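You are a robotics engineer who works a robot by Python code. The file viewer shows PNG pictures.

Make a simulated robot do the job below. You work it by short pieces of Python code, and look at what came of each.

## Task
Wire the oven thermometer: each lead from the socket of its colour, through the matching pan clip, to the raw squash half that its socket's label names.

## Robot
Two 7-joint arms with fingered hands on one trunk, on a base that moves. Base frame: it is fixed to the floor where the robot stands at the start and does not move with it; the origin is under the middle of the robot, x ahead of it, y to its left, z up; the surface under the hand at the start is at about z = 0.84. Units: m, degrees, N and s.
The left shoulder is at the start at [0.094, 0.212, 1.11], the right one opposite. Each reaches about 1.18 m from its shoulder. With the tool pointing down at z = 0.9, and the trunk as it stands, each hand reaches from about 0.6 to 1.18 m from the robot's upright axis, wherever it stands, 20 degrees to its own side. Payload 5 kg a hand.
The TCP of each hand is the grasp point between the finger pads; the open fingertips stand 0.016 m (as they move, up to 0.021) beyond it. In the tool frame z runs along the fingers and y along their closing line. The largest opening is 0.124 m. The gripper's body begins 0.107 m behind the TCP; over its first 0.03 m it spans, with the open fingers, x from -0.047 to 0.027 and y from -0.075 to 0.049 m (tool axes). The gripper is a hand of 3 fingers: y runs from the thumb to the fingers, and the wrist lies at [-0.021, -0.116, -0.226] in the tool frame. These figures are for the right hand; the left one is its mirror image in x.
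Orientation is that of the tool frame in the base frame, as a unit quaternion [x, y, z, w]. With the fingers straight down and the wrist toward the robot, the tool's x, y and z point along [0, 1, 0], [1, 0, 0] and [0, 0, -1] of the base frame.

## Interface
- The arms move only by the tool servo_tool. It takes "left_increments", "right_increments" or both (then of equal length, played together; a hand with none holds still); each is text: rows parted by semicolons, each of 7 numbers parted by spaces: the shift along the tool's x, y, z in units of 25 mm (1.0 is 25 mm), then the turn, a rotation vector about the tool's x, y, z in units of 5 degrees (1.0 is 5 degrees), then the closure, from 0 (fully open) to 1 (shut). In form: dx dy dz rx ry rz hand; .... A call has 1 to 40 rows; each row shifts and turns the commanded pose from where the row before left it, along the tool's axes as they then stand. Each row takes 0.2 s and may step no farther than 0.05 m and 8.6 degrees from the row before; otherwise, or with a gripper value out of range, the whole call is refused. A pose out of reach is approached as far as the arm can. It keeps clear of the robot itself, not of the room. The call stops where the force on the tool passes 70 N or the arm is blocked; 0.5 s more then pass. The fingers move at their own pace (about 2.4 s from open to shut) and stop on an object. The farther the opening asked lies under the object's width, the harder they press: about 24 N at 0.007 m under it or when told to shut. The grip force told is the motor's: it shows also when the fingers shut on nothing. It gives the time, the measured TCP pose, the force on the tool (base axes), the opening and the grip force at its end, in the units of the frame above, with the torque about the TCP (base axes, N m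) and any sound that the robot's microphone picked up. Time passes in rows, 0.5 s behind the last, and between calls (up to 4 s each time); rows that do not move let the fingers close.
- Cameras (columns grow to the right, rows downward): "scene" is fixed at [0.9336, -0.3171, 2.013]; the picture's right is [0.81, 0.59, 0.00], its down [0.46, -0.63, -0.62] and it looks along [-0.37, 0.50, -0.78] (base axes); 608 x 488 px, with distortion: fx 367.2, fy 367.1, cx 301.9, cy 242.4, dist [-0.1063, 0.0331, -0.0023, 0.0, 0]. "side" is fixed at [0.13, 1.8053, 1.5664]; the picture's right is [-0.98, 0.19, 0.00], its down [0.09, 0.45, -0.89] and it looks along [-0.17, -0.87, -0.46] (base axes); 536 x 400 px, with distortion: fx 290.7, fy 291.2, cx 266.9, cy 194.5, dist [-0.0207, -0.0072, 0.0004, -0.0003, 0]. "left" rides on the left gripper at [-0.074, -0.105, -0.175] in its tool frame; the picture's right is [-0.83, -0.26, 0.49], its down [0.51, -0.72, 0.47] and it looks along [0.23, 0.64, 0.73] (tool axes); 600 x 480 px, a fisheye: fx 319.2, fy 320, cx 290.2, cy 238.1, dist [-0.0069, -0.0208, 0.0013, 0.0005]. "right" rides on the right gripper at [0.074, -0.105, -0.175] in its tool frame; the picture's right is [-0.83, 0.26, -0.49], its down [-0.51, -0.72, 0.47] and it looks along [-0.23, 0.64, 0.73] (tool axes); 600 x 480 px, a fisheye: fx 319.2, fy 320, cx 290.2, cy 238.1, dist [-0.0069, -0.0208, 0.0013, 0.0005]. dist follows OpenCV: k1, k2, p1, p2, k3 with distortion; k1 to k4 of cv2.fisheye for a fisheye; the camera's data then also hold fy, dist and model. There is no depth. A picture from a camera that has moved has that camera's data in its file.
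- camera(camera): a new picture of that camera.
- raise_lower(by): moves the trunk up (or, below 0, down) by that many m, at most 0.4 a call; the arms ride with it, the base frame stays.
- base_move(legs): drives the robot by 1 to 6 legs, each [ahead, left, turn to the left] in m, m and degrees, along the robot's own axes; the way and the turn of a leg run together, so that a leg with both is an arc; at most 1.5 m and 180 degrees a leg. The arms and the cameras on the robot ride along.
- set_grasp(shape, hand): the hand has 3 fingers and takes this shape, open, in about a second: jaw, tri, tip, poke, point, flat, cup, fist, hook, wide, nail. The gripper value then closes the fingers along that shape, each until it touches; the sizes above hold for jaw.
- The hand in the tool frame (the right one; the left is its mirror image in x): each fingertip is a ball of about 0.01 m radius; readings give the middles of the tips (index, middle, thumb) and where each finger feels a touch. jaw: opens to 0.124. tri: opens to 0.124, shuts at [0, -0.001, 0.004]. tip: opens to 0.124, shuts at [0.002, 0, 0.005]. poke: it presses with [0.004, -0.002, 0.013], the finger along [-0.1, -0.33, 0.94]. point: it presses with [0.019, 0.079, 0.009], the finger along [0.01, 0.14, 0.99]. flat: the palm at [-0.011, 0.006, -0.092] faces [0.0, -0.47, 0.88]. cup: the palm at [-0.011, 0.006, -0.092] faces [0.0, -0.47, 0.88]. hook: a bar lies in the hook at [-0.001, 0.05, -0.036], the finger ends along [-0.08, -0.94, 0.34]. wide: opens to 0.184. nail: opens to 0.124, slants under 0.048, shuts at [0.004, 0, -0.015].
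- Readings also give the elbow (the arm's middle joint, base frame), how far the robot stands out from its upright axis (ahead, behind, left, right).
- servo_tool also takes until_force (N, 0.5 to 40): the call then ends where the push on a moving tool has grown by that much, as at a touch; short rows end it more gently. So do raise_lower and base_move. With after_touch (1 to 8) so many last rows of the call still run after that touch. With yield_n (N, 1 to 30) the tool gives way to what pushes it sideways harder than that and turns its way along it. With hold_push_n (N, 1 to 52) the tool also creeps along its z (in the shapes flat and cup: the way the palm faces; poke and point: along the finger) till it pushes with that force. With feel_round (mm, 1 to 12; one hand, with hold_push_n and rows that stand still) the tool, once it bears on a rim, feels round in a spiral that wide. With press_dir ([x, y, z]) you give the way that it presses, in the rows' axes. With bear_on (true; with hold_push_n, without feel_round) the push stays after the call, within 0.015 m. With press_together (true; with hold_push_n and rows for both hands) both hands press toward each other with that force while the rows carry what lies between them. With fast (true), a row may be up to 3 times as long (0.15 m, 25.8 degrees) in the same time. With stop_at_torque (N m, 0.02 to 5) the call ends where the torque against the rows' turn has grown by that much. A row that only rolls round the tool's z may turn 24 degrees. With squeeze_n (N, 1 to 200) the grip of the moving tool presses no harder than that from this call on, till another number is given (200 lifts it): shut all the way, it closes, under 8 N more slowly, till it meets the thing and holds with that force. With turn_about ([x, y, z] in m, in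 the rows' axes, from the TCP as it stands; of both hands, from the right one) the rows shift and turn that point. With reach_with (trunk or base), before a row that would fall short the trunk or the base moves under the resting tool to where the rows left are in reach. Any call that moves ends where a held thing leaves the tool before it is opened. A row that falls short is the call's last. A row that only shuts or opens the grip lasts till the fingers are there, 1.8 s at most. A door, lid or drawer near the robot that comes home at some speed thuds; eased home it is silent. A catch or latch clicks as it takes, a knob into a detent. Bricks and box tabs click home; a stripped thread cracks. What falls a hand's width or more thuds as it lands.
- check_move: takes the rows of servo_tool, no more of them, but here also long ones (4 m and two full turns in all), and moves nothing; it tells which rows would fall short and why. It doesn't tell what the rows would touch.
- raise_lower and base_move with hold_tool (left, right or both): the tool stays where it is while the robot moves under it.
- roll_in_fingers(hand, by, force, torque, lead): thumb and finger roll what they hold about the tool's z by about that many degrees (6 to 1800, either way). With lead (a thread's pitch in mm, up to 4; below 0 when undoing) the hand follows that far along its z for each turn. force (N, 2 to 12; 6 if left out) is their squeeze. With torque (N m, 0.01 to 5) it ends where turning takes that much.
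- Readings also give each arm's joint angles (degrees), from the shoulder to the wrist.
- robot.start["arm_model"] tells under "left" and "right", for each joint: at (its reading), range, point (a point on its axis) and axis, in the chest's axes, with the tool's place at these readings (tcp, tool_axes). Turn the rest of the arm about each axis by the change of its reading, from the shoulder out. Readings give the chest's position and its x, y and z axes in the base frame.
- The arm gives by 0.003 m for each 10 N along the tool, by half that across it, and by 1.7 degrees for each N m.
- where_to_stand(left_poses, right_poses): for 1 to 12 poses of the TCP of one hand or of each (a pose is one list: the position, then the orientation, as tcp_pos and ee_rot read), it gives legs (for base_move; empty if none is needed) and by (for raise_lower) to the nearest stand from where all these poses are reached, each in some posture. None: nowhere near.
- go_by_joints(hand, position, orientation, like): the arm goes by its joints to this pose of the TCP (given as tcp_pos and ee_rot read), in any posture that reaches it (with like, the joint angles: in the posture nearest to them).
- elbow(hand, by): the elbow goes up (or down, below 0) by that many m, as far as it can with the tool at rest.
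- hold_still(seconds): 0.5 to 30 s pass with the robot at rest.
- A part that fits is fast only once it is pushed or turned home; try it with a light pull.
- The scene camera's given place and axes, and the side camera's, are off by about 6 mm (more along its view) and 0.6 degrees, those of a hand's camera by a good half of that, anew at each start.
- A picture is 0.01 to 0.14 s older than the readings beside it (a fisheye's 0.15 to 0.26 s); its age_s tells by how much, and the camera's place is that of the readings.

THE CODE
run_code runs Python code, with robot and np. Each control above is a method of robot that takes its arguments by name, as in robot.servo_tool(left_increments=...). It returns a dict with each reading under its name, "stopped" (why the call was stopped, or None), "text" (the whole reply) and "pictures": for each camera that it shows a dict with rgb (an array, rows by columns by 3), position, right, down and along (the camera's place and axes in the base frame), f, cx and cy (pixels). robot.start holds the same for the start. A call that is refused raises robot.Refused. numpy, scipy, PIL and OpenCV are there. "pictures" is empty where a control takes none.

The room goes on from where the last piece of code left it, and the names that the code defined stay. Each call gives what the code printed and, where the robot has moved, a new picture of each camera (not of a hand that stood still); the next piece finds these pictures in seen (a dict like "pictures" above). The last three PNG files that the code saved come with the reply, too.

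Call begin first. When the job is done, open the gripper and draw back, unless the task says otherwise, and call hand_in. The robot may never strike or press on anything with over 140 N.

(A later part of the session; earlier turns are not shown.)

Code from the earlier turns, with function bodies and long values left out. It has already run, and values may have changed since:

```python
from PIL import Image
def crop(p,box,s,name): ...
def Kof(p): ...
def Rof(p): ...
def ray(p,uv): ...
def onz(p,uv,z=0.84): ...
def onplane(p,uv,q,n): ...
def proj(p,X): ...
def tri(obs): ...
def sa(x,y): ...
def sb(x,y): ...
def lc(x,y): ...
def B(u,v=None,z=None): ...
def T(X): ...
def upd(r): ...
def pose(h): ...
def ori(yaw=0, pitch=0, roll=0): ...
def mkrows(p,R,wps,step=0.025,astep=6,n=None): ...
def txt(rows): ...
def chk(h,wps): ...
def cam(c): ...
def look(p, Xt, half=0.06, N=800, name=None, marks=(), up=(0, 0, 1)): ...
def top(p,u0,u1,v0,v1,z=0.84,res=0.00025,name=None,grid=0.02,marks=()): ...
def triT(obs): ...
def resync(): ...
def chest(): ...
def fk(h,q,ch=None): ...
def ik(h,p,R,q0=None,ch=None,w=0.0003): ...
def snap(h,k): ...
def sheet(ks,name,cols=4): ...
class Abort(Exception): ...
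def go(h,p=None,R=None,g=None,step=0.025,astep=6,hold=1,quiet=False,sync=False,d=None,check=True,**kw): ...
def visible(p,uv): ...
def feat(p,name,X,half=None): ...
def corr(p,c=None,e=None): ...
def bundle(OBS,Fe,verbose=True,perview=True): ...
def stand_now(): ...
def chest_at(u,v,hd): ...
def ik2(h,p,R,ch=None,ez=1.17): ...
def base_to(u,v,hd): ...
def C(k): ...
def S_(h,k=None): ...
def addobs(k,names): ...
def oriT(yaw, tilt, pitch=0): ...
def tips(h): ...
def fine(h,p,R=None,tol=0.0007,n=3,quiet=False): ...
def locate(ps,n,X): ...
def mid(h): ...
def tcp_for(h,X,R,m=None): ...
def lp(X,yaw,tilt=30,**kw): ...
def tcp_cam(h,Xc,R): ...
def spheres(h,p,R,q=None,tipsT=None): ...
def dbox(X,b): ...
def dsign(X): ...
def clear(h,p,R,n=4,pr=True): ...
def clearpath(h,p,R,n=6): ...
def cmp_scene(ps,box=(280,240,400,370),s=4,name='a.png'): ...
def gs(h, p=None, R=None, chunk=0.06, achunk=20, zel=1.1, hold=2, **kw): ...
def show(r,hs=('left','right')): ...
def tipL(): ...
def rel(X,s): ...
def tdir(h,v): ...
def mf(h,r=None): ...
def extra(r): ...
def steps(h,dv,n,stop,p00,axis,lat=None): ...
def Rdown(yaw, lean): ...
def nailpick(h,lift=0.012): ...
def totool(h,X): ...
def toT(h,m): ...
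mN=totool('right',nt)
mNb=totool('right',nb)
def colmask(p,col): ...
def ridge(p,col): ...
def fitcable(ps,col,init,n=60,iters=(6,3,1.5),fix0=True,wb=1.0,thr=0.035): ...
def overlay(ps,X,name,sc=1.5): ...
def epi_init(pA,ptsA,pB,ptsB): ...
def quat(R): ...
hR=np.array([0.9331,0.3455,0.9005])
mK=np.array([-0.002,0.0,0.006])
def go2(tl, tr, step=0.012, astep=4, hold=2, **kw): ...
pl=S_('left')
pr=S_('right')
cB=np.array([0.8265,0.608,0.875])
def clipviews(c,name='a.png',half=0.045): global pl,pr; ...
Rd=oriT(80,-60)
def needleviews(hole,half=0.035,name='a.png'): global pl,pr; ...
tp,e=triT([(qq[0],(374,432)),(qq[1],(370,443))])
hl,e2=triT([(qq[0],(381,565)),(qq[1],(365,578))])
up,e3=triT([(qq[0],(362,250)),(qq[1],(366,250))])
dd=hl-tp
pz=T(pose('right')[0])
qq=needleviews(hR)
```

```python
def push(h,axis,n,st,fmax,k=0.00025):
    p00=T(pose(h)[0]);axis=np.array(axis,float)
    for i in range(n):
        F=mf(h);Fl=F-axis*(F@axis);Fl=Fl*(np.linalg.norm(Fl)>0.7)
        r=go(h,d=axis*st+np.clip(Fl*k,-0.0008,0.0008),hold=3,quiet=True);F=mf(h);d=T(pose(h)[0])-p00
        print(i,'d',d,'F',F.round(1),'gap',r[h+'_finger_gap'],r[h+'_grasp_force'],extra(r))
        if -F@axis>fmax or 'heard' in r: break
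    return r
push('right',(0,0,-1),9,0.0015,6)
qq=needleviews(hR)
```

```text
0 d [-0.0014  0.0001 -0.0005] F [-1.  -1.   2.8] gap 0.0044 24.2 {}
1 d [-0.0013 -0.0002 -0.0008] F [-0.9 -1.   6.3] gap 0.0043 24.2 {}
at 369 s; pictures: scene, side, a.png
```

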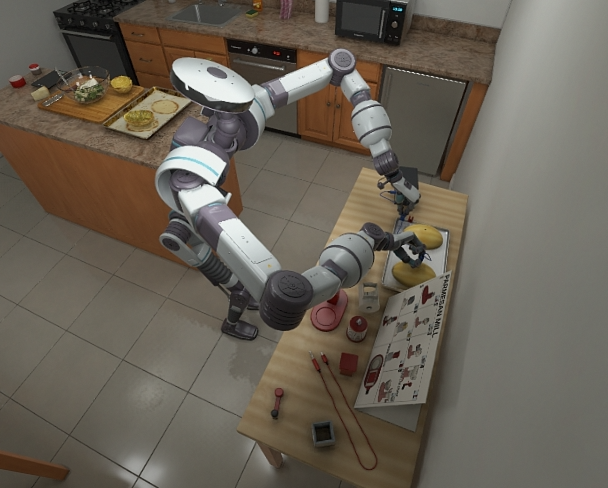

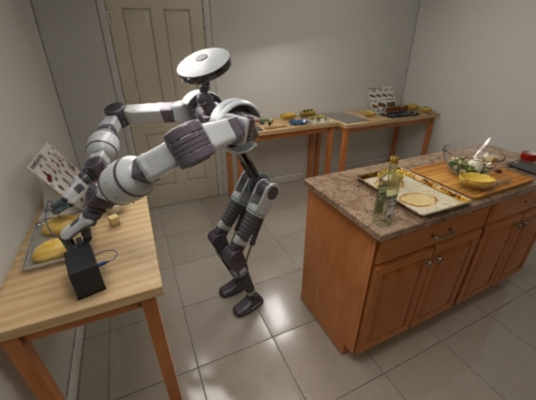

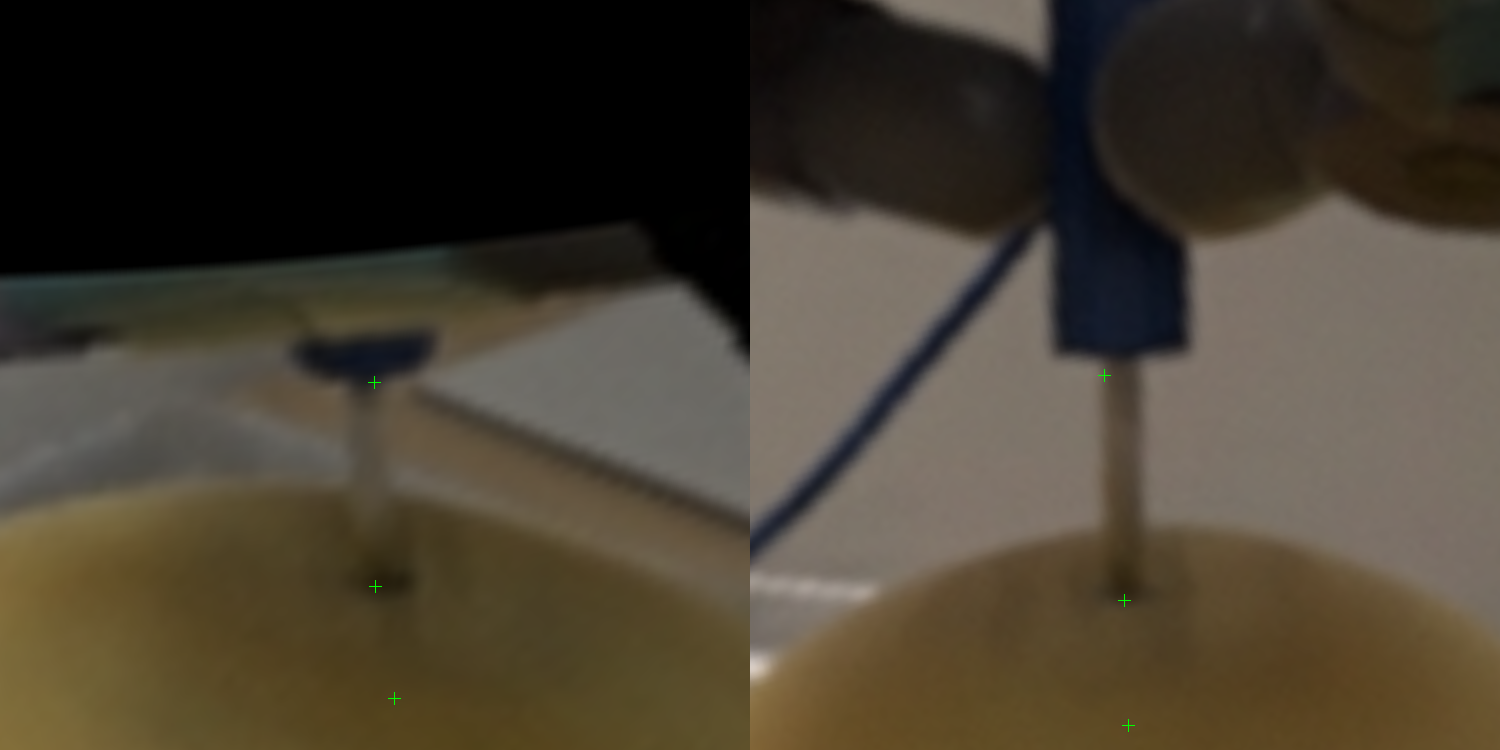

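```python
push('right',(0,0,-1),8,0.0015,12)
qq=needleviews(hR)
```

```text
0 d [ 0.0001  0.0004 -0.0002] F [-0.8 -1.8  8.3] gap 0.0043 24.4 {}
1 d [-0.0008  0.0003 -0.003 ] F [-0.9 -1.2  7. ] gap 0.0043 24.0 {}
2 d [-0.0004 -0.0017 -0.0067] F [-1.3 -1.4  2. ] gap 0.004 24.3 {}
3 d [-0.0005 -0.0014 -0.0066] F [ 0.1 -0.9  5.4] gap 0.0039 23.7 {}
4 d [-0.0011 -0.0013 -0.008 ] F [-0.6 -1.5  5.9] gap 0.0039 24.4 {}
5 d [-0.0013 -0.0015 -0.0082] F [-0.1 -0.4  6.8] gap 0.0038 24.0 {}
6 d [-0.0011 -0.0016 -0.0085] F [-1.8 -0.9  9.1] gap 0.004 23.5 {}
7 d [-0.0008 -0.0028 -0.0095] F [-0.9 -0.2  8. ] gap 0.0037 23.8 {}
at 376 s; pictures: scene, right, side, a.png
```

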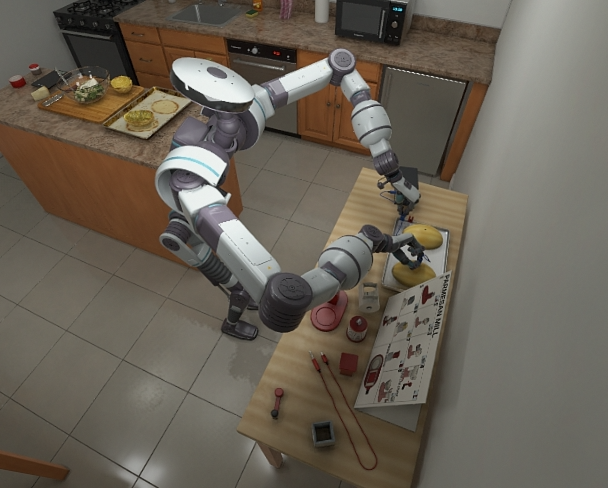

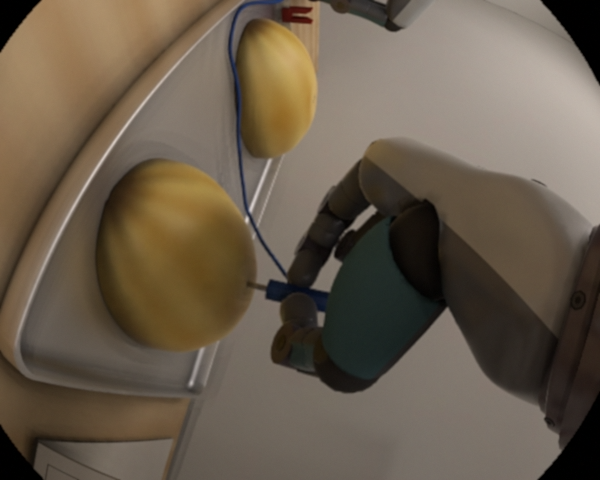

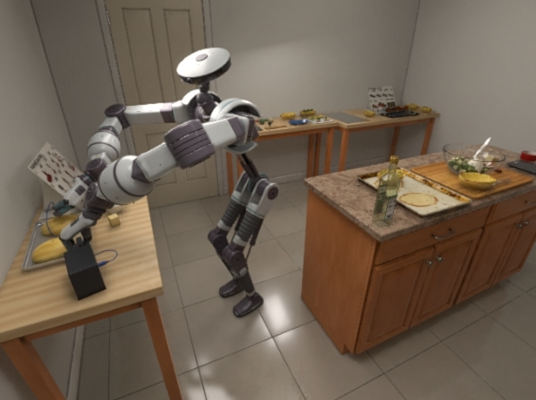

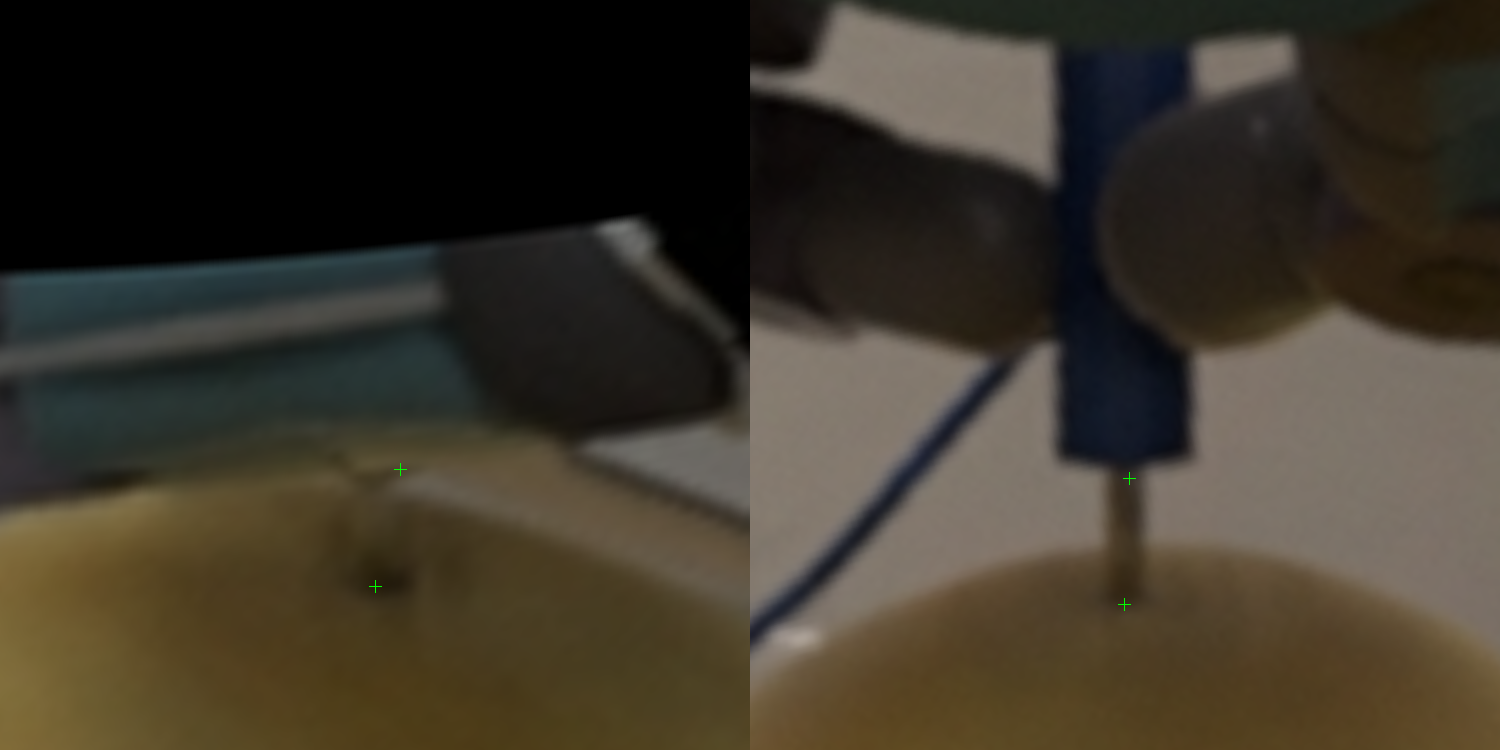

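```python
push('right',(0,0,-1),14,0.0015,16)
qq=needleviews(hR)
```

```text
0 d [ 0.0001  0.0017 -0.0042] F [-0.2  0.6  5.3] gap 0.0037 23.9 {}
1 d [ 0.      0.0013 -0.0067] F [0.3 0.8 4.4] gap 0.0039 23.9 {}
2 d [-0.0012  0.0008 -0.0086] F [0.2 1.2 3.9] gap 0.0039 23.7 {}
3 d [-0.0017  0.0004 -0.0089] F [-0.7 -0.5  5.2] gap 0.0039 24.2 {}
4 d [-0.0017  0.0014 -0.0119] F [-0.4  0.6  4.2] gap 0.0039 24.0 {}
5 d [-0.0006  0.001  -0.0123] F [-1.4 -1.   5.4] gap 0.0039 24.5 {}
6 d [-0.0009  0.0005 -0.0143] F [-0.1  0.5  4.9] gap 0.0039 24.2 {'heard': 'snap'}
at 383 s; pictures: scene, right, side, a.png
```

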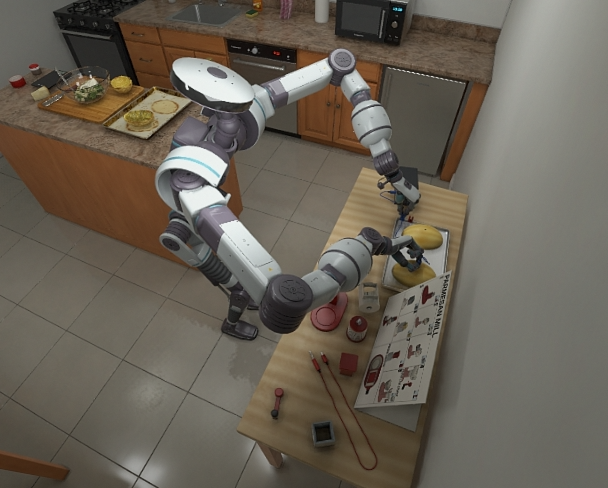

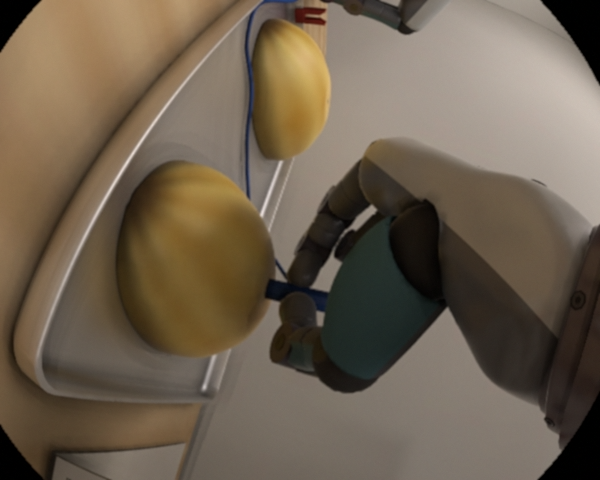

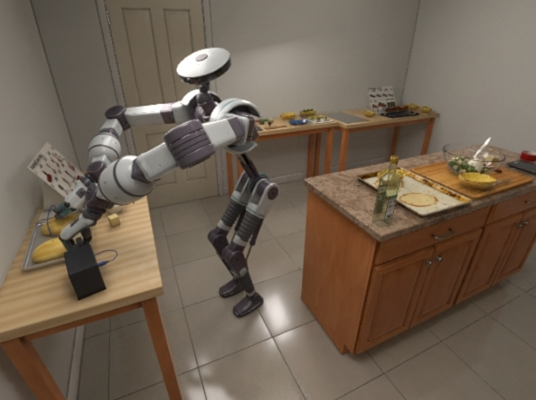

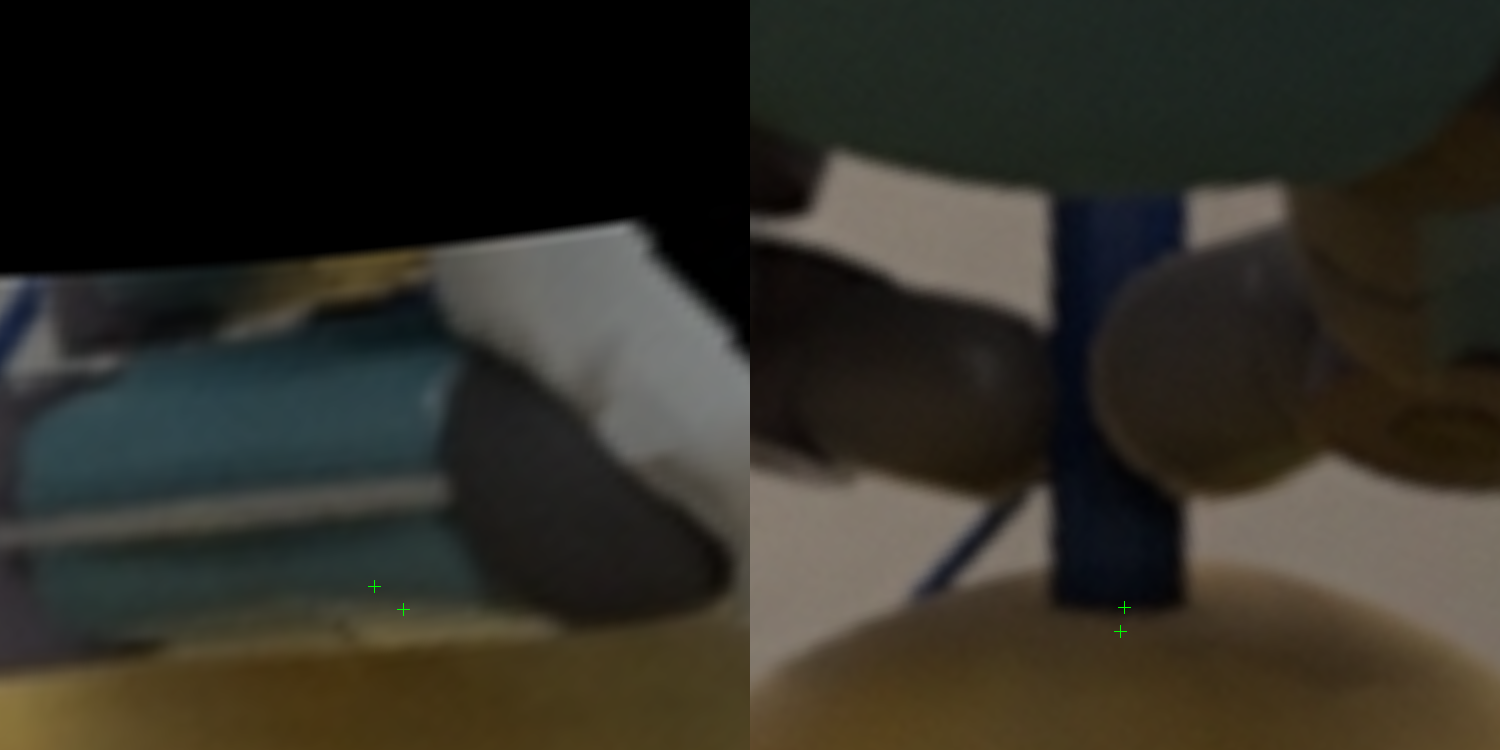

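```python
push('right',(0,0,-1),5,0.001,11)
p00=T(pose('right')[0])
steps('right',np.array([0,0,0.001]),8,lambda f,r:f>-0.7,p00,np.array([0,0,-1.]),np.array([1.,0,0]))
r=go('right',g=0.72,hold=8,squeeze_n=200)
go('right',d=(-0.035,0.006,0.012),step=0.006,hold=2)
pr=S_('right');qa=look(pr,hR+[0,0,0.04],0.08,600)
gs('right',(0.86,0.37,1.00),oriT(80,-50),step=0.012,hold=3)
pr=S_('right');pl=S_('left');qb=look(pr,hR+[0,0.04,0.04],0.12,600);qc=look(pl,hR+[0,0.04,0.04],0.12,600)
Image.fromarray(np.hstack([q['rgb'] for q in(qa,qb,qc)])).save('a.png')
```

```text
0 d [-0.0001 -0.0001  0.    ] F [0.1 0.9 6.2] gap 0.0039 23.6 {}
1 d [-0.0002  0.0001 -0.0001] F [ 0.7 -0.4  7.9] gap 0.0043 23.9 {}
2 d [-0.0002  0.     -0.0001] F [0.4 0.7 9.8] gap 0.0044 23.6 {}
3 d [-0.0003  0.0002 -0.0002] F [ 1.  -0.8 11.9] gap 0.0044 24.1 {}
0 ax 0.0000 lat 0.0002 n 0.0000 F ax -10.4 lat -1.2 n 0.8 0.0041 {}
1 ax 0.0000 lat 0.0002 n 0.0000 F ax -9.6 lat -1.3 n 0.2 0.0041 {}
2 ax -0.0002 lat 0.0001 n 0.0000 F ax -6.3 lat -0.0 n 0.7 0.0042 {}
3 ax -0.0002 lat 0.0001 n 0.0000 F ax -6.4 lat 0.3 n 0.8 0.0042 {}
4 ax -0.0005 lat 0.0003 n 0.0002 F ax -3.6 lat -0.5 n 0.3 0.0042 {}
5 ax -0.0005 lat 0.0003 n 0.0002 F ax -2.8 lat 0.6 n -0.0 0.0042 {}
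6 ax -0.0018 lat -0.0001 n -0.0000 F ax -0.7 lat -0.3 n -1.1 0.0045 {}
7 ax -0.0007 lat 0.0002 n 0.0007 F ax 2.5 lat -0.6 n -0.3 0.0037 {}
right T [0.9436 0.3464 0.9189] z [ 0.854 -0.157 -0.495] y [ 0.178  0.984 -0.004] F [ 0.   0.1 -0. ] gap 0.0352 gf 0.1 J [ 112   44 -109  109    3  -44   24] el [ 0.62 -0.13  1.21] 
right T [0.9092 0.3532 0.9315] z [ 0.854 -0.157 -0.495] y [ 0.178  0.984 -0.004] F [-0.4 -0.8 -0.1] gap 0.0352 gf 0.1 J [ 113   44 -110  114    3  -49   24] el [ 0.62 -0.14  1.21] 
right T [0.8604 0.3699 0.9986] z [ 0.755 -0.14  -0.64 ] y [ 0.182  0.983 -0.001] F [-0.3  0.2  0. ] gap 0.0352 gf 0.2 J [ 122   44 -109  121   24  -50   21] el [ 0.62 -0.14  1.28]
at 402 s; pictures: scene, right, side, a.png
```

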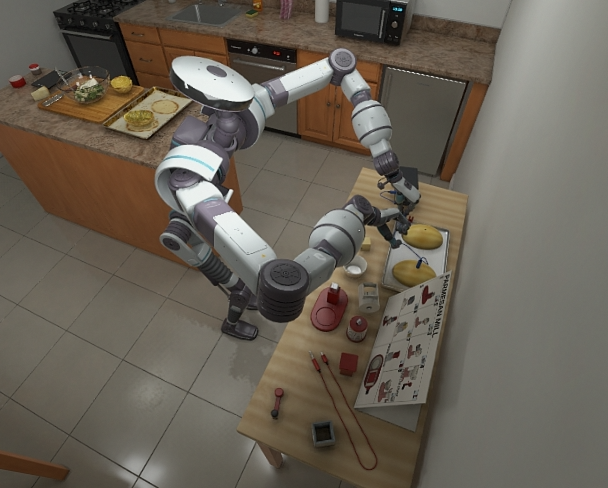

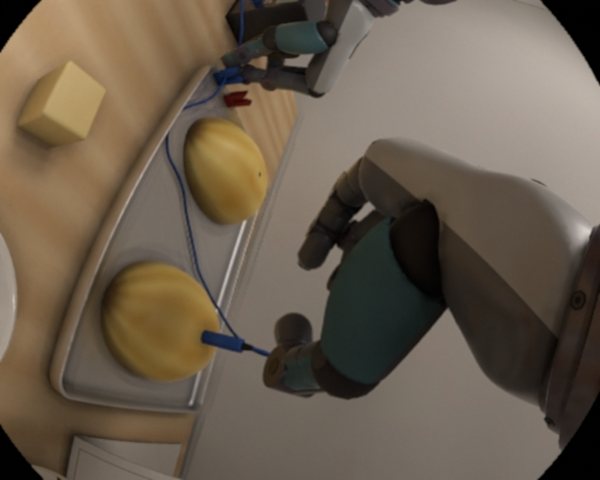

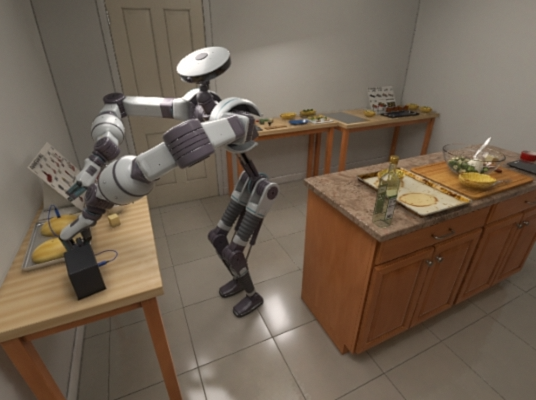

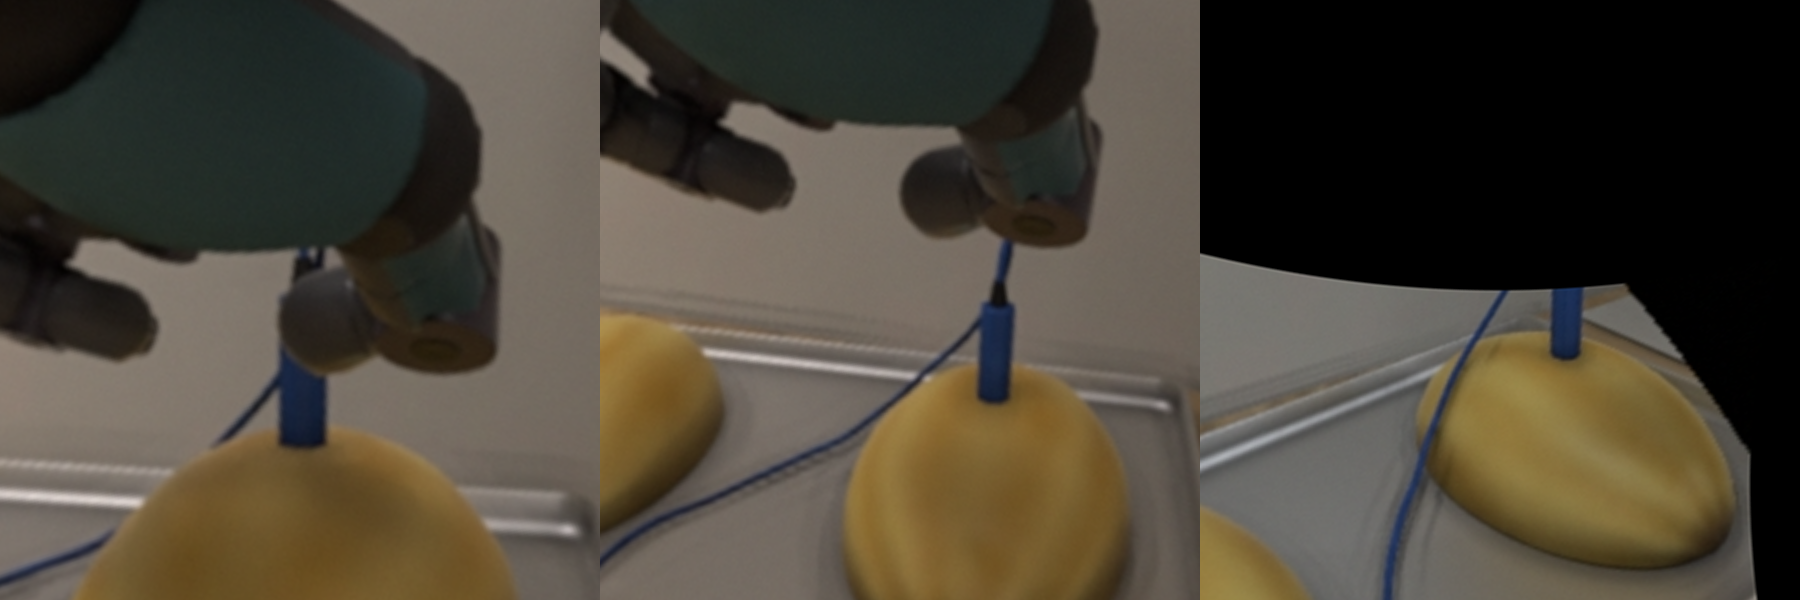

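```python
gs('right',(0.88,0.42,1.0),oriT(90,-35),step=0.015,hold=2)
r=go('left',g=0.82,hold=10,squeeze_n=200)
qa=clipviews(cB,'b.png')
go('left',d=(0,0.004,0.06),step=0.006,hold=2)
go('left',(0.78,0.72,1.03),ori(-10,5),hold=5)
qq=clipviews(cB)
```

```text
right T [0.8797 0.4219 0.9983] z [ 0.577 -0.009 -0.817] y [ 0.006  1.    -0.006] F [-0.   0.4 -0.1] gap 0.0353 gf 0.1 J [ 132   38 -116  108   58  -30    2] el [ 0.63 -0.09  1.34] 
left T [0.8214 0.6336 0.8709] z [-0.002 -0.001 -1.   ] y [ 0.997  0.071 -0.002] F [-0.1  0.3  0.2] gap 0.0214 gf 0.1 J [-49 134  51 106  50 -43  78] el [0.41 0.9  1.32] 
left T [0.8227 0.6391 0.9306] z [-0.002 -0.001 -1.   ] y [ 0.997  0.072 -0.002] F [-0.   0.3 -0. ] gap 0.0211 gf 0.1 J [-43 133  51 108  57 -44  73] el [0.4  0.91 1.35] 
left T [0.7816 0.7206 1.0301] z [ 0.086 -0.018 -0.996] y [ 0.981 -0.171  0.088] F [-0.4  0.   0.1] gap 0.0211 gf 0.0 J [-30 118  47 112  74 -36  38] el [0.28 0.96 1.37]
at 412 s; pictures: scene, right, left, side, b.png, a.png
```

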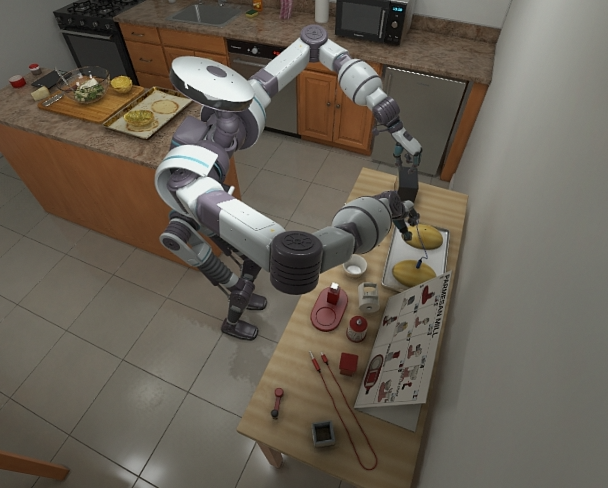

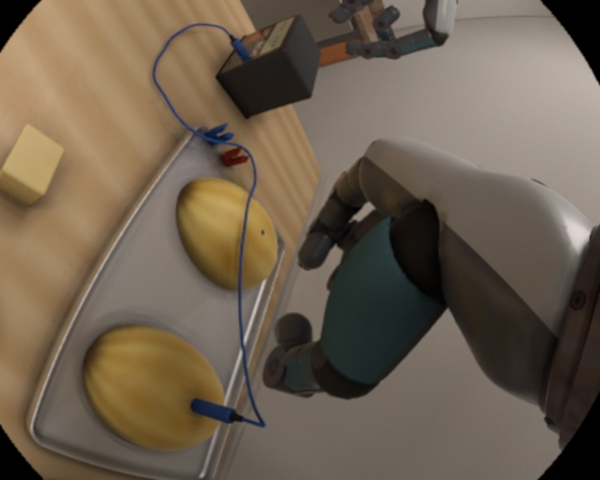

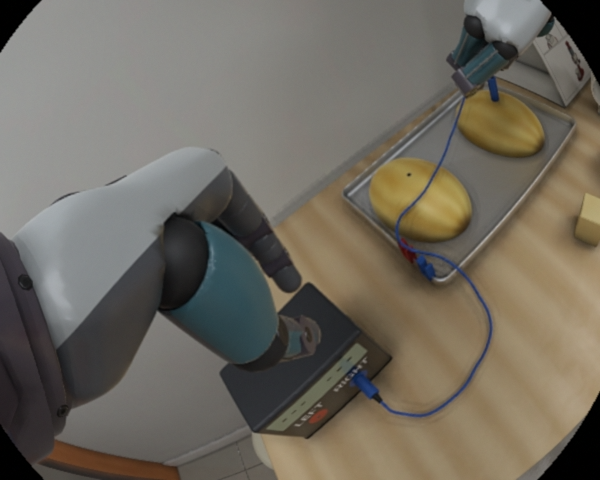

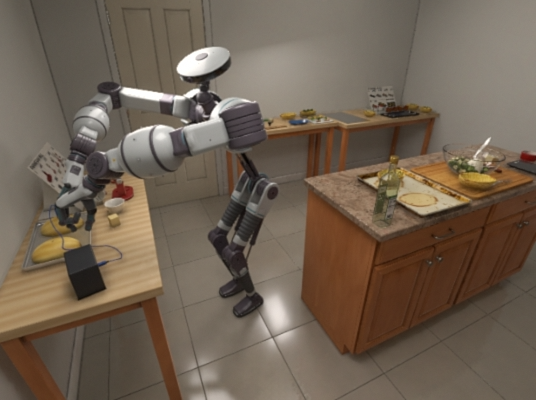

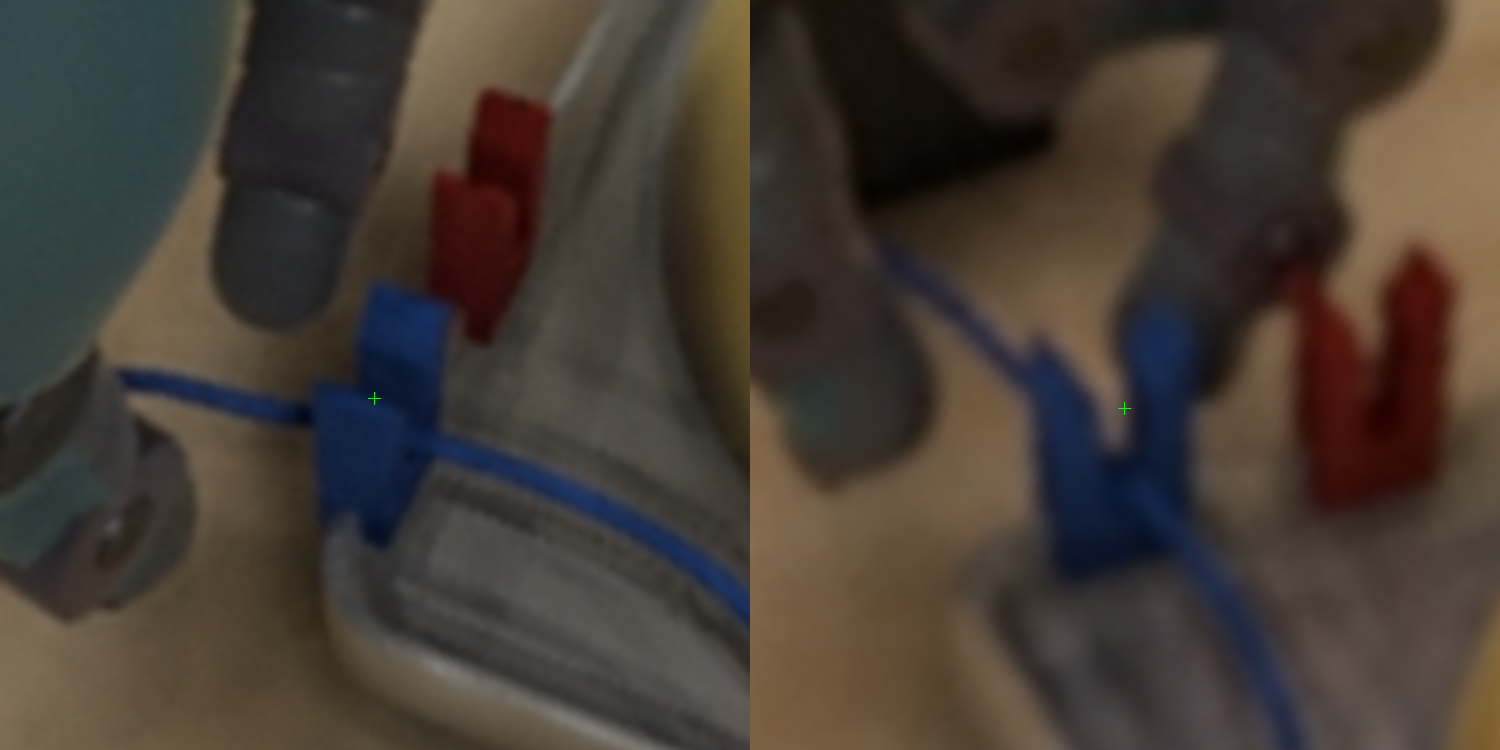

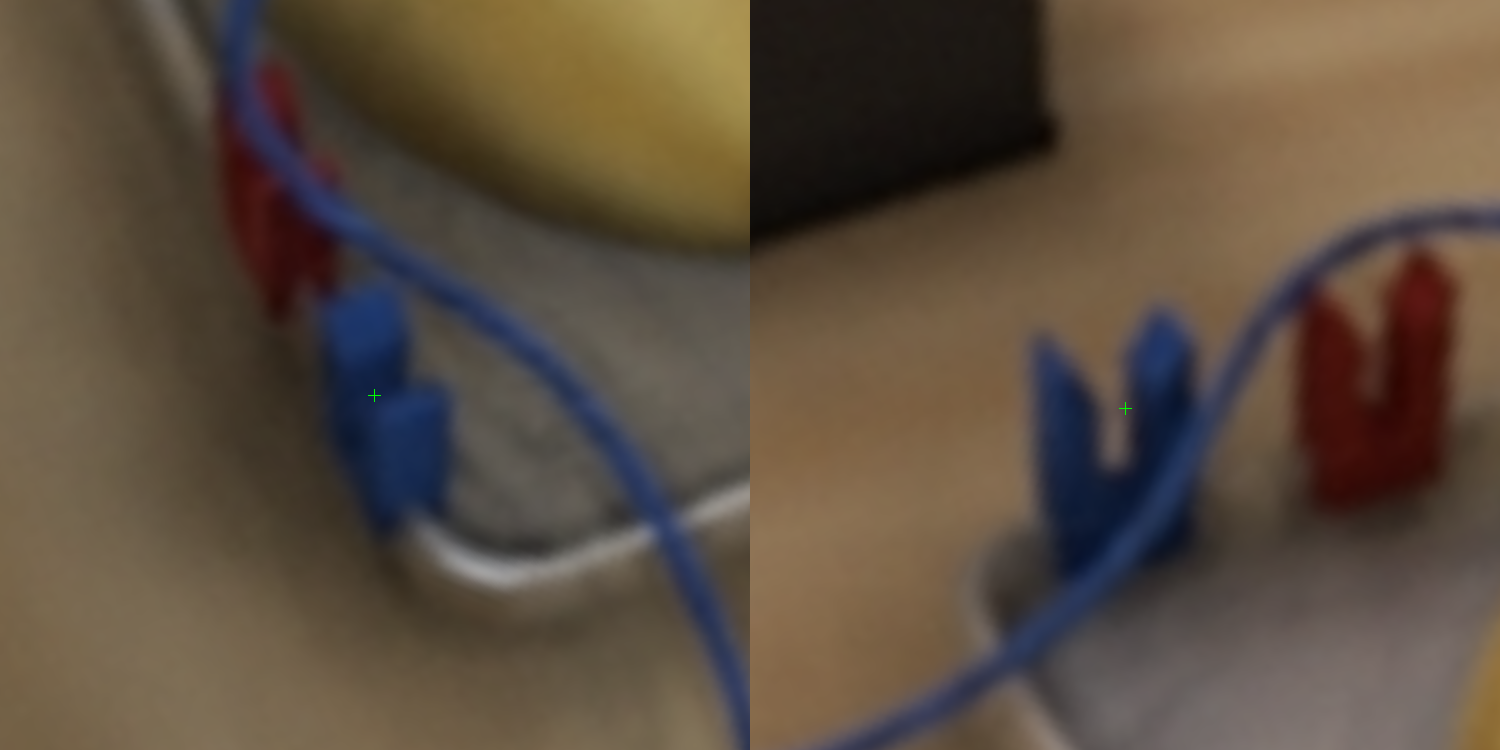

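```python
A=[(382,404),(400,414),(430,413),(460,392),(487,352),(490,315),(470,280),(440,257),(410,250),(398,232),(403,214),(428,186),(448,148),(463,102)]
Bp=[(230,34),(215,26),(190,26),(165,46),(154,72),(165,100),(190,130),(225,143),(248,152),(255,180),(246,215),(240,280),(243,350),(252,400),(263,424)]
X0=epi_init(pl,A,pr,Bp);X,s=fitcable([pl,pr],'b',X0)
for x,ss in list(zip(X,s))[::2]: print('%.3f'%ss,x)
overlay([pl,pr],X,'a.png',1.4)
```

```text
0.000 [0.7268 0.7291 0.879 ]
0.019 [0.7099 0.7214 0.8735]
0.039 [0.6978 0.7082 0.8662]
0.058 [0.6915 0.6916 0.8588]
0.078 [0.6909 0.6734 0.852 ]
0.097 [0.6945 0.6551 0.8465]
0.117 [0.7011 0.6373 0.8428]
0.136 [0.7088 0.6195 0.8414]
0.155 [0.7178 0.6024 0.8429]
0.175 [0.731  0.5892 0.8475]
0.194 [0.7484 0.5825 0.8525]
0.214 [0.7673 0.5792 0.8559]
0.233 [0.7861 0.5776 0.86  ]
0.253 [0.804  0.5796 0.8671]
0.272 [0.8197 0.5866 0.8759]
0.291 [0.8339 0.5975 0.8834]
0.311 [0.8494 0.608  0.8882]
0.330 [0.868 0.611 0.891]
0.350 [0.8841 0.6009 0.8926]
0.369 [0.8911 0.5832 0.8936]
0.389 [0.8929 0.5639 0.8951]
0.408 [0.8954 0.5448 0.8978]
0.427 [0.9001 0.5262 0.9006]
0.447 [0.9063 0.5079 0.9024]
0.466 [0.914  0.4901 0.9035]
0.486 [0.9227 0.4727 0.9048]
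0.505 [0.9312 0.4554 0.9067]
0.525 [0.9388 0.4379 0.9101]
0.544 [0.9458 0.4204 0.9149]
0.564 [0.9528 0.403  0.9201]
at 412 s; pictures: a.png
```

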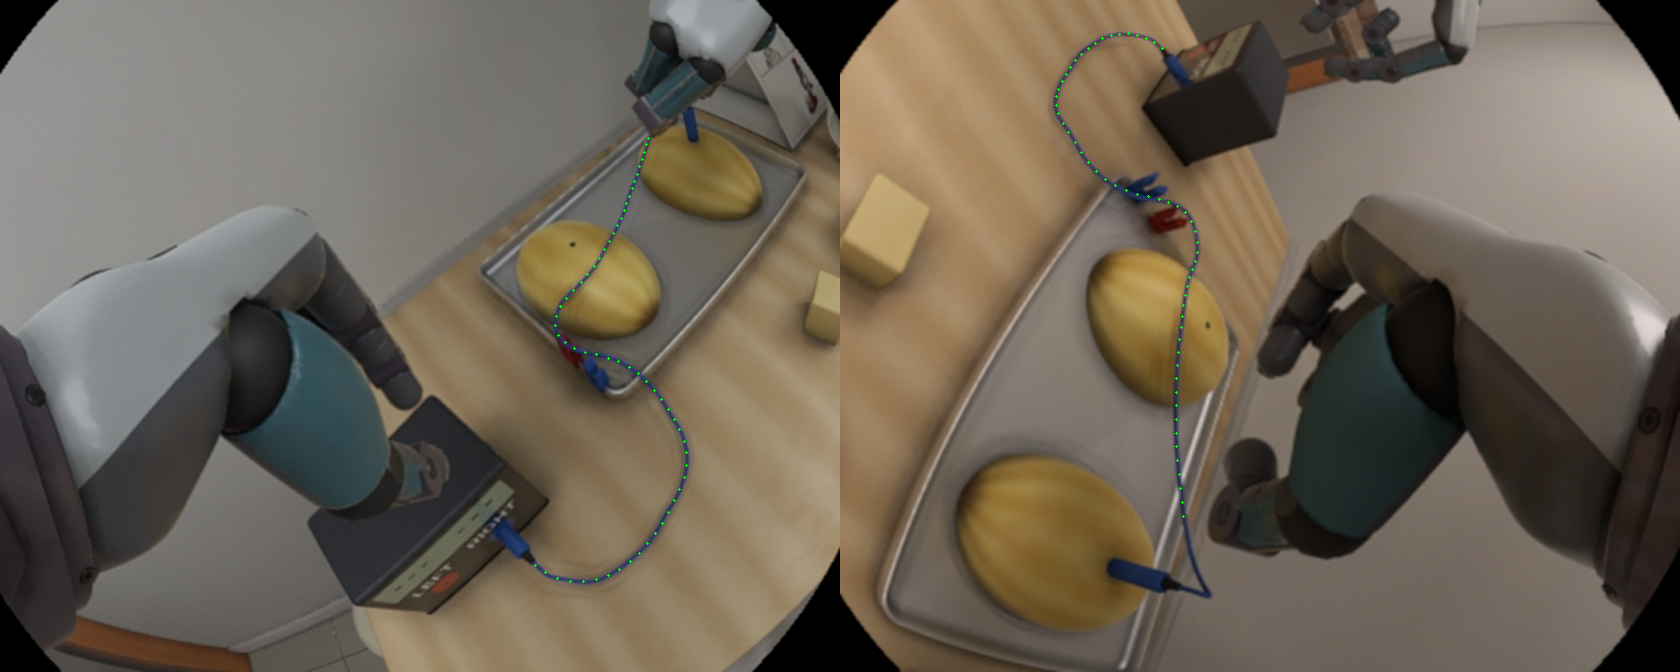

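```python
XB=X.copy()
gs('right',(0.88,0.36,1.10),oriT(90,-35),step=0.02)
Xk=np.array([0.774,0.5788,0.8575])
for yaw,pit in((85,0),(75,0),(70,0)):
    Rk=ori(yaw,pit);clear('left',tcp_for('left',Xk,Rk,mK),Rk)
    chk('left',[((0.78,0.62,0.98),ori(40)),(tcp_for('left',Xk+[0,0,0.05],Rk,mK),Rk),(tcp_for('left',Xk,Rk,mK),Rk)])
```

```text
right T [0.8779 0.3608 1.1001] z [ 0.577 -0.008 -0.817] y [ 0.004  1.    -0.007] F [-0.1 -0.3  0.4] gap 0.0353 gf 0.0 J [ 144   44 -118  111   78  -31  -14] el [ 0.58 -0.15  1.4 ] 
left [0.772 0.579 0.864] J [ -66  147   74  103   63 -104  146] ik 0.002 [('table', 0.008, 'hand0'), ('pan', 0.014, 'hand0'), ('clips', 0.017, 'hand2'), ('other', 0.056, 'hand10')]
left hand would fall short: row 7 (row 7: joint 1, 2 at its end (1 is at the shoulder); short by 0.011 m and 0.0 degrees; another posture of the arm reaches the last pose; with reach_with the robot looks for a place from which the rows are in reach)
left fingertips at the last pose, as now bent (base frame): [[0.612, 0.766, 0.858], [0.602, 0.739, 0.921], [0.616, 0.723, 0.86]]
left [0.772 0.579 0.864] J [-61 147  68 106  62 -98 141] ik 0.000 [('table', 0.008, 'hand0'), ('clips', 0.01, 'hand2'), ('pan', 0.011, 'hand0'), ('sqL', 0.055, 'hand2')]
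every row is in reach
left fingertips at the last pose, as now bent (base frame): [[0.615, 0.766, 0.858], [0.601, 0.741, 0.921], [0.612, 0.723, 0.86]]
left [0.772 0.579 0.864] J [-59 147  64 107  61 -93 138] ik 0.000 [('clips', 0.006, 'hand2'), ('table', 0.008, 'hand0'), ('pan', 0.01, 'hand0'), ('sqL', 0.052, 'hand2')]
every row is in reach
left fingertips at the last pose, as now bent (base frame): [[0.617, 0.766, 0.858], [0.601, 0.743, 0.921], [0.61, 0.724, 0.86]]
at 414 s; pictures: scene, right, side
```

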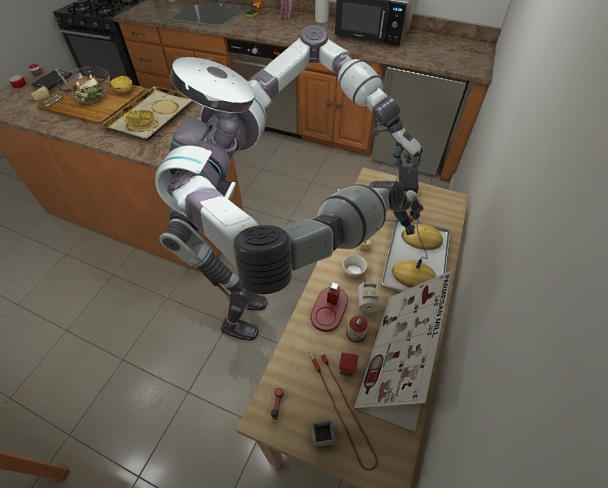

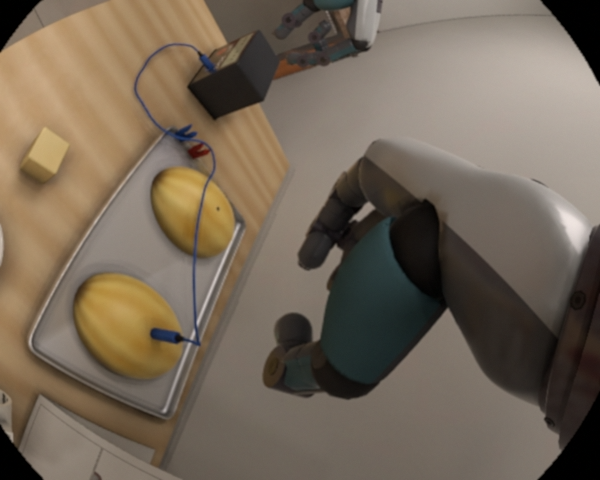

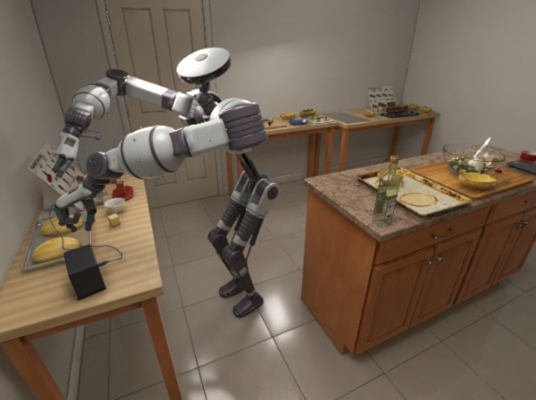

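```python
gs('right',(0.88,0.30,1.16),oriT(95,-35),step=0.02)
Rk=ori(75,0)
go('left',(0.78,0.62,0.98),ori(40),g=0.8,hold=3);pl1=S_('left')
print(clearpath('left',tcp_for('left',Xk+[0,0,0.04],Rk,mK),Rk))
go('left',tcp_for('left',Xk+[0,0,0.04],Rk,mK),Rk,hold=3);pl2=S_('left');pr2=S_('right')
X,s=fitcable([pl,pr,pl1,pl2,pr2],'b',XB)
for x,ss in list(zip(X,s))[18:30]: print('%.3f'%ss,x)
overlay([pl1,pl2,pr2],X,'a.png',1.0);print(tips('left'))
```

```text
right T [0.8791 0.3019 1.1614] z [ 0.577  0.046 -0.815] y [-0.079  0.997  0.   ] F [-0.2 -0.1  0.4] gap 0.0353 gf 0.0 J [ 146   52 -115  110   99  -35  -39] el [ 0.55 -0.2   1.4 ] 
left T [0.7792 0.6204 0.9814] z [-0.003 -0.001 -1.   ] y [ 0.766  0.643 -0.003] F [-0.1  0.3 -0.5] gap 0.0226 gf 0.1 J [-38 138  53 116  61 -73 110] el [0.42 0.87 1.39] 
left [0.772 0.579 0.904] J [-56 147  66 107  66 -98 140] ik 0.000 [('clips', 0.027, 'hand0'), ('pan', 0.033, 'hand0'), ('table', 0.048, 'hand0'), ('sqL', 0.06, 'hand2')]
[0.065, 0.058, 0.047, 0.037, 0.03, 0.027]
left T [0.773  0.5802 0.9043] z [-0.002 -0.001 -1.   ] y [ 0.26   0.966 -0.002] F [ 0.6 -0.1  0.2] gap 0.0226 gf 0.0 J [-57 147  67 107  66 -98 140] el [0.5  0.82 1.28] 
0.178 [0.7336 0.5883 0.8486]
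0.187 [0.7424 0.5848 0.8513]
0.197 [0.7517 0.5825 0.8535]
0.207 [0.7613 0.5808 0.8553]
0.217 [0.7709 0.5793 0.8569]
0.227 [0.7805 0.5783 0.8587]
0.237 [0.79   0.5781 0.8612]
0.247 [0.7993 0.5789 0.8645]
0.256 [0.808  0.581  0.8686]
0.266 [0.816  0.5843 0.8731]
0.276 [0.8234 0.589  0.8777]
0.286 [0.8304 0.5946 0.8817]
[[0.7805 0.6005 0.8985]
 [0.7605 0.5792 0.9609]
 [0.7676 0.5577 0.9006]]
at 421 s; pictures: scene, right, left, side, a.png
```

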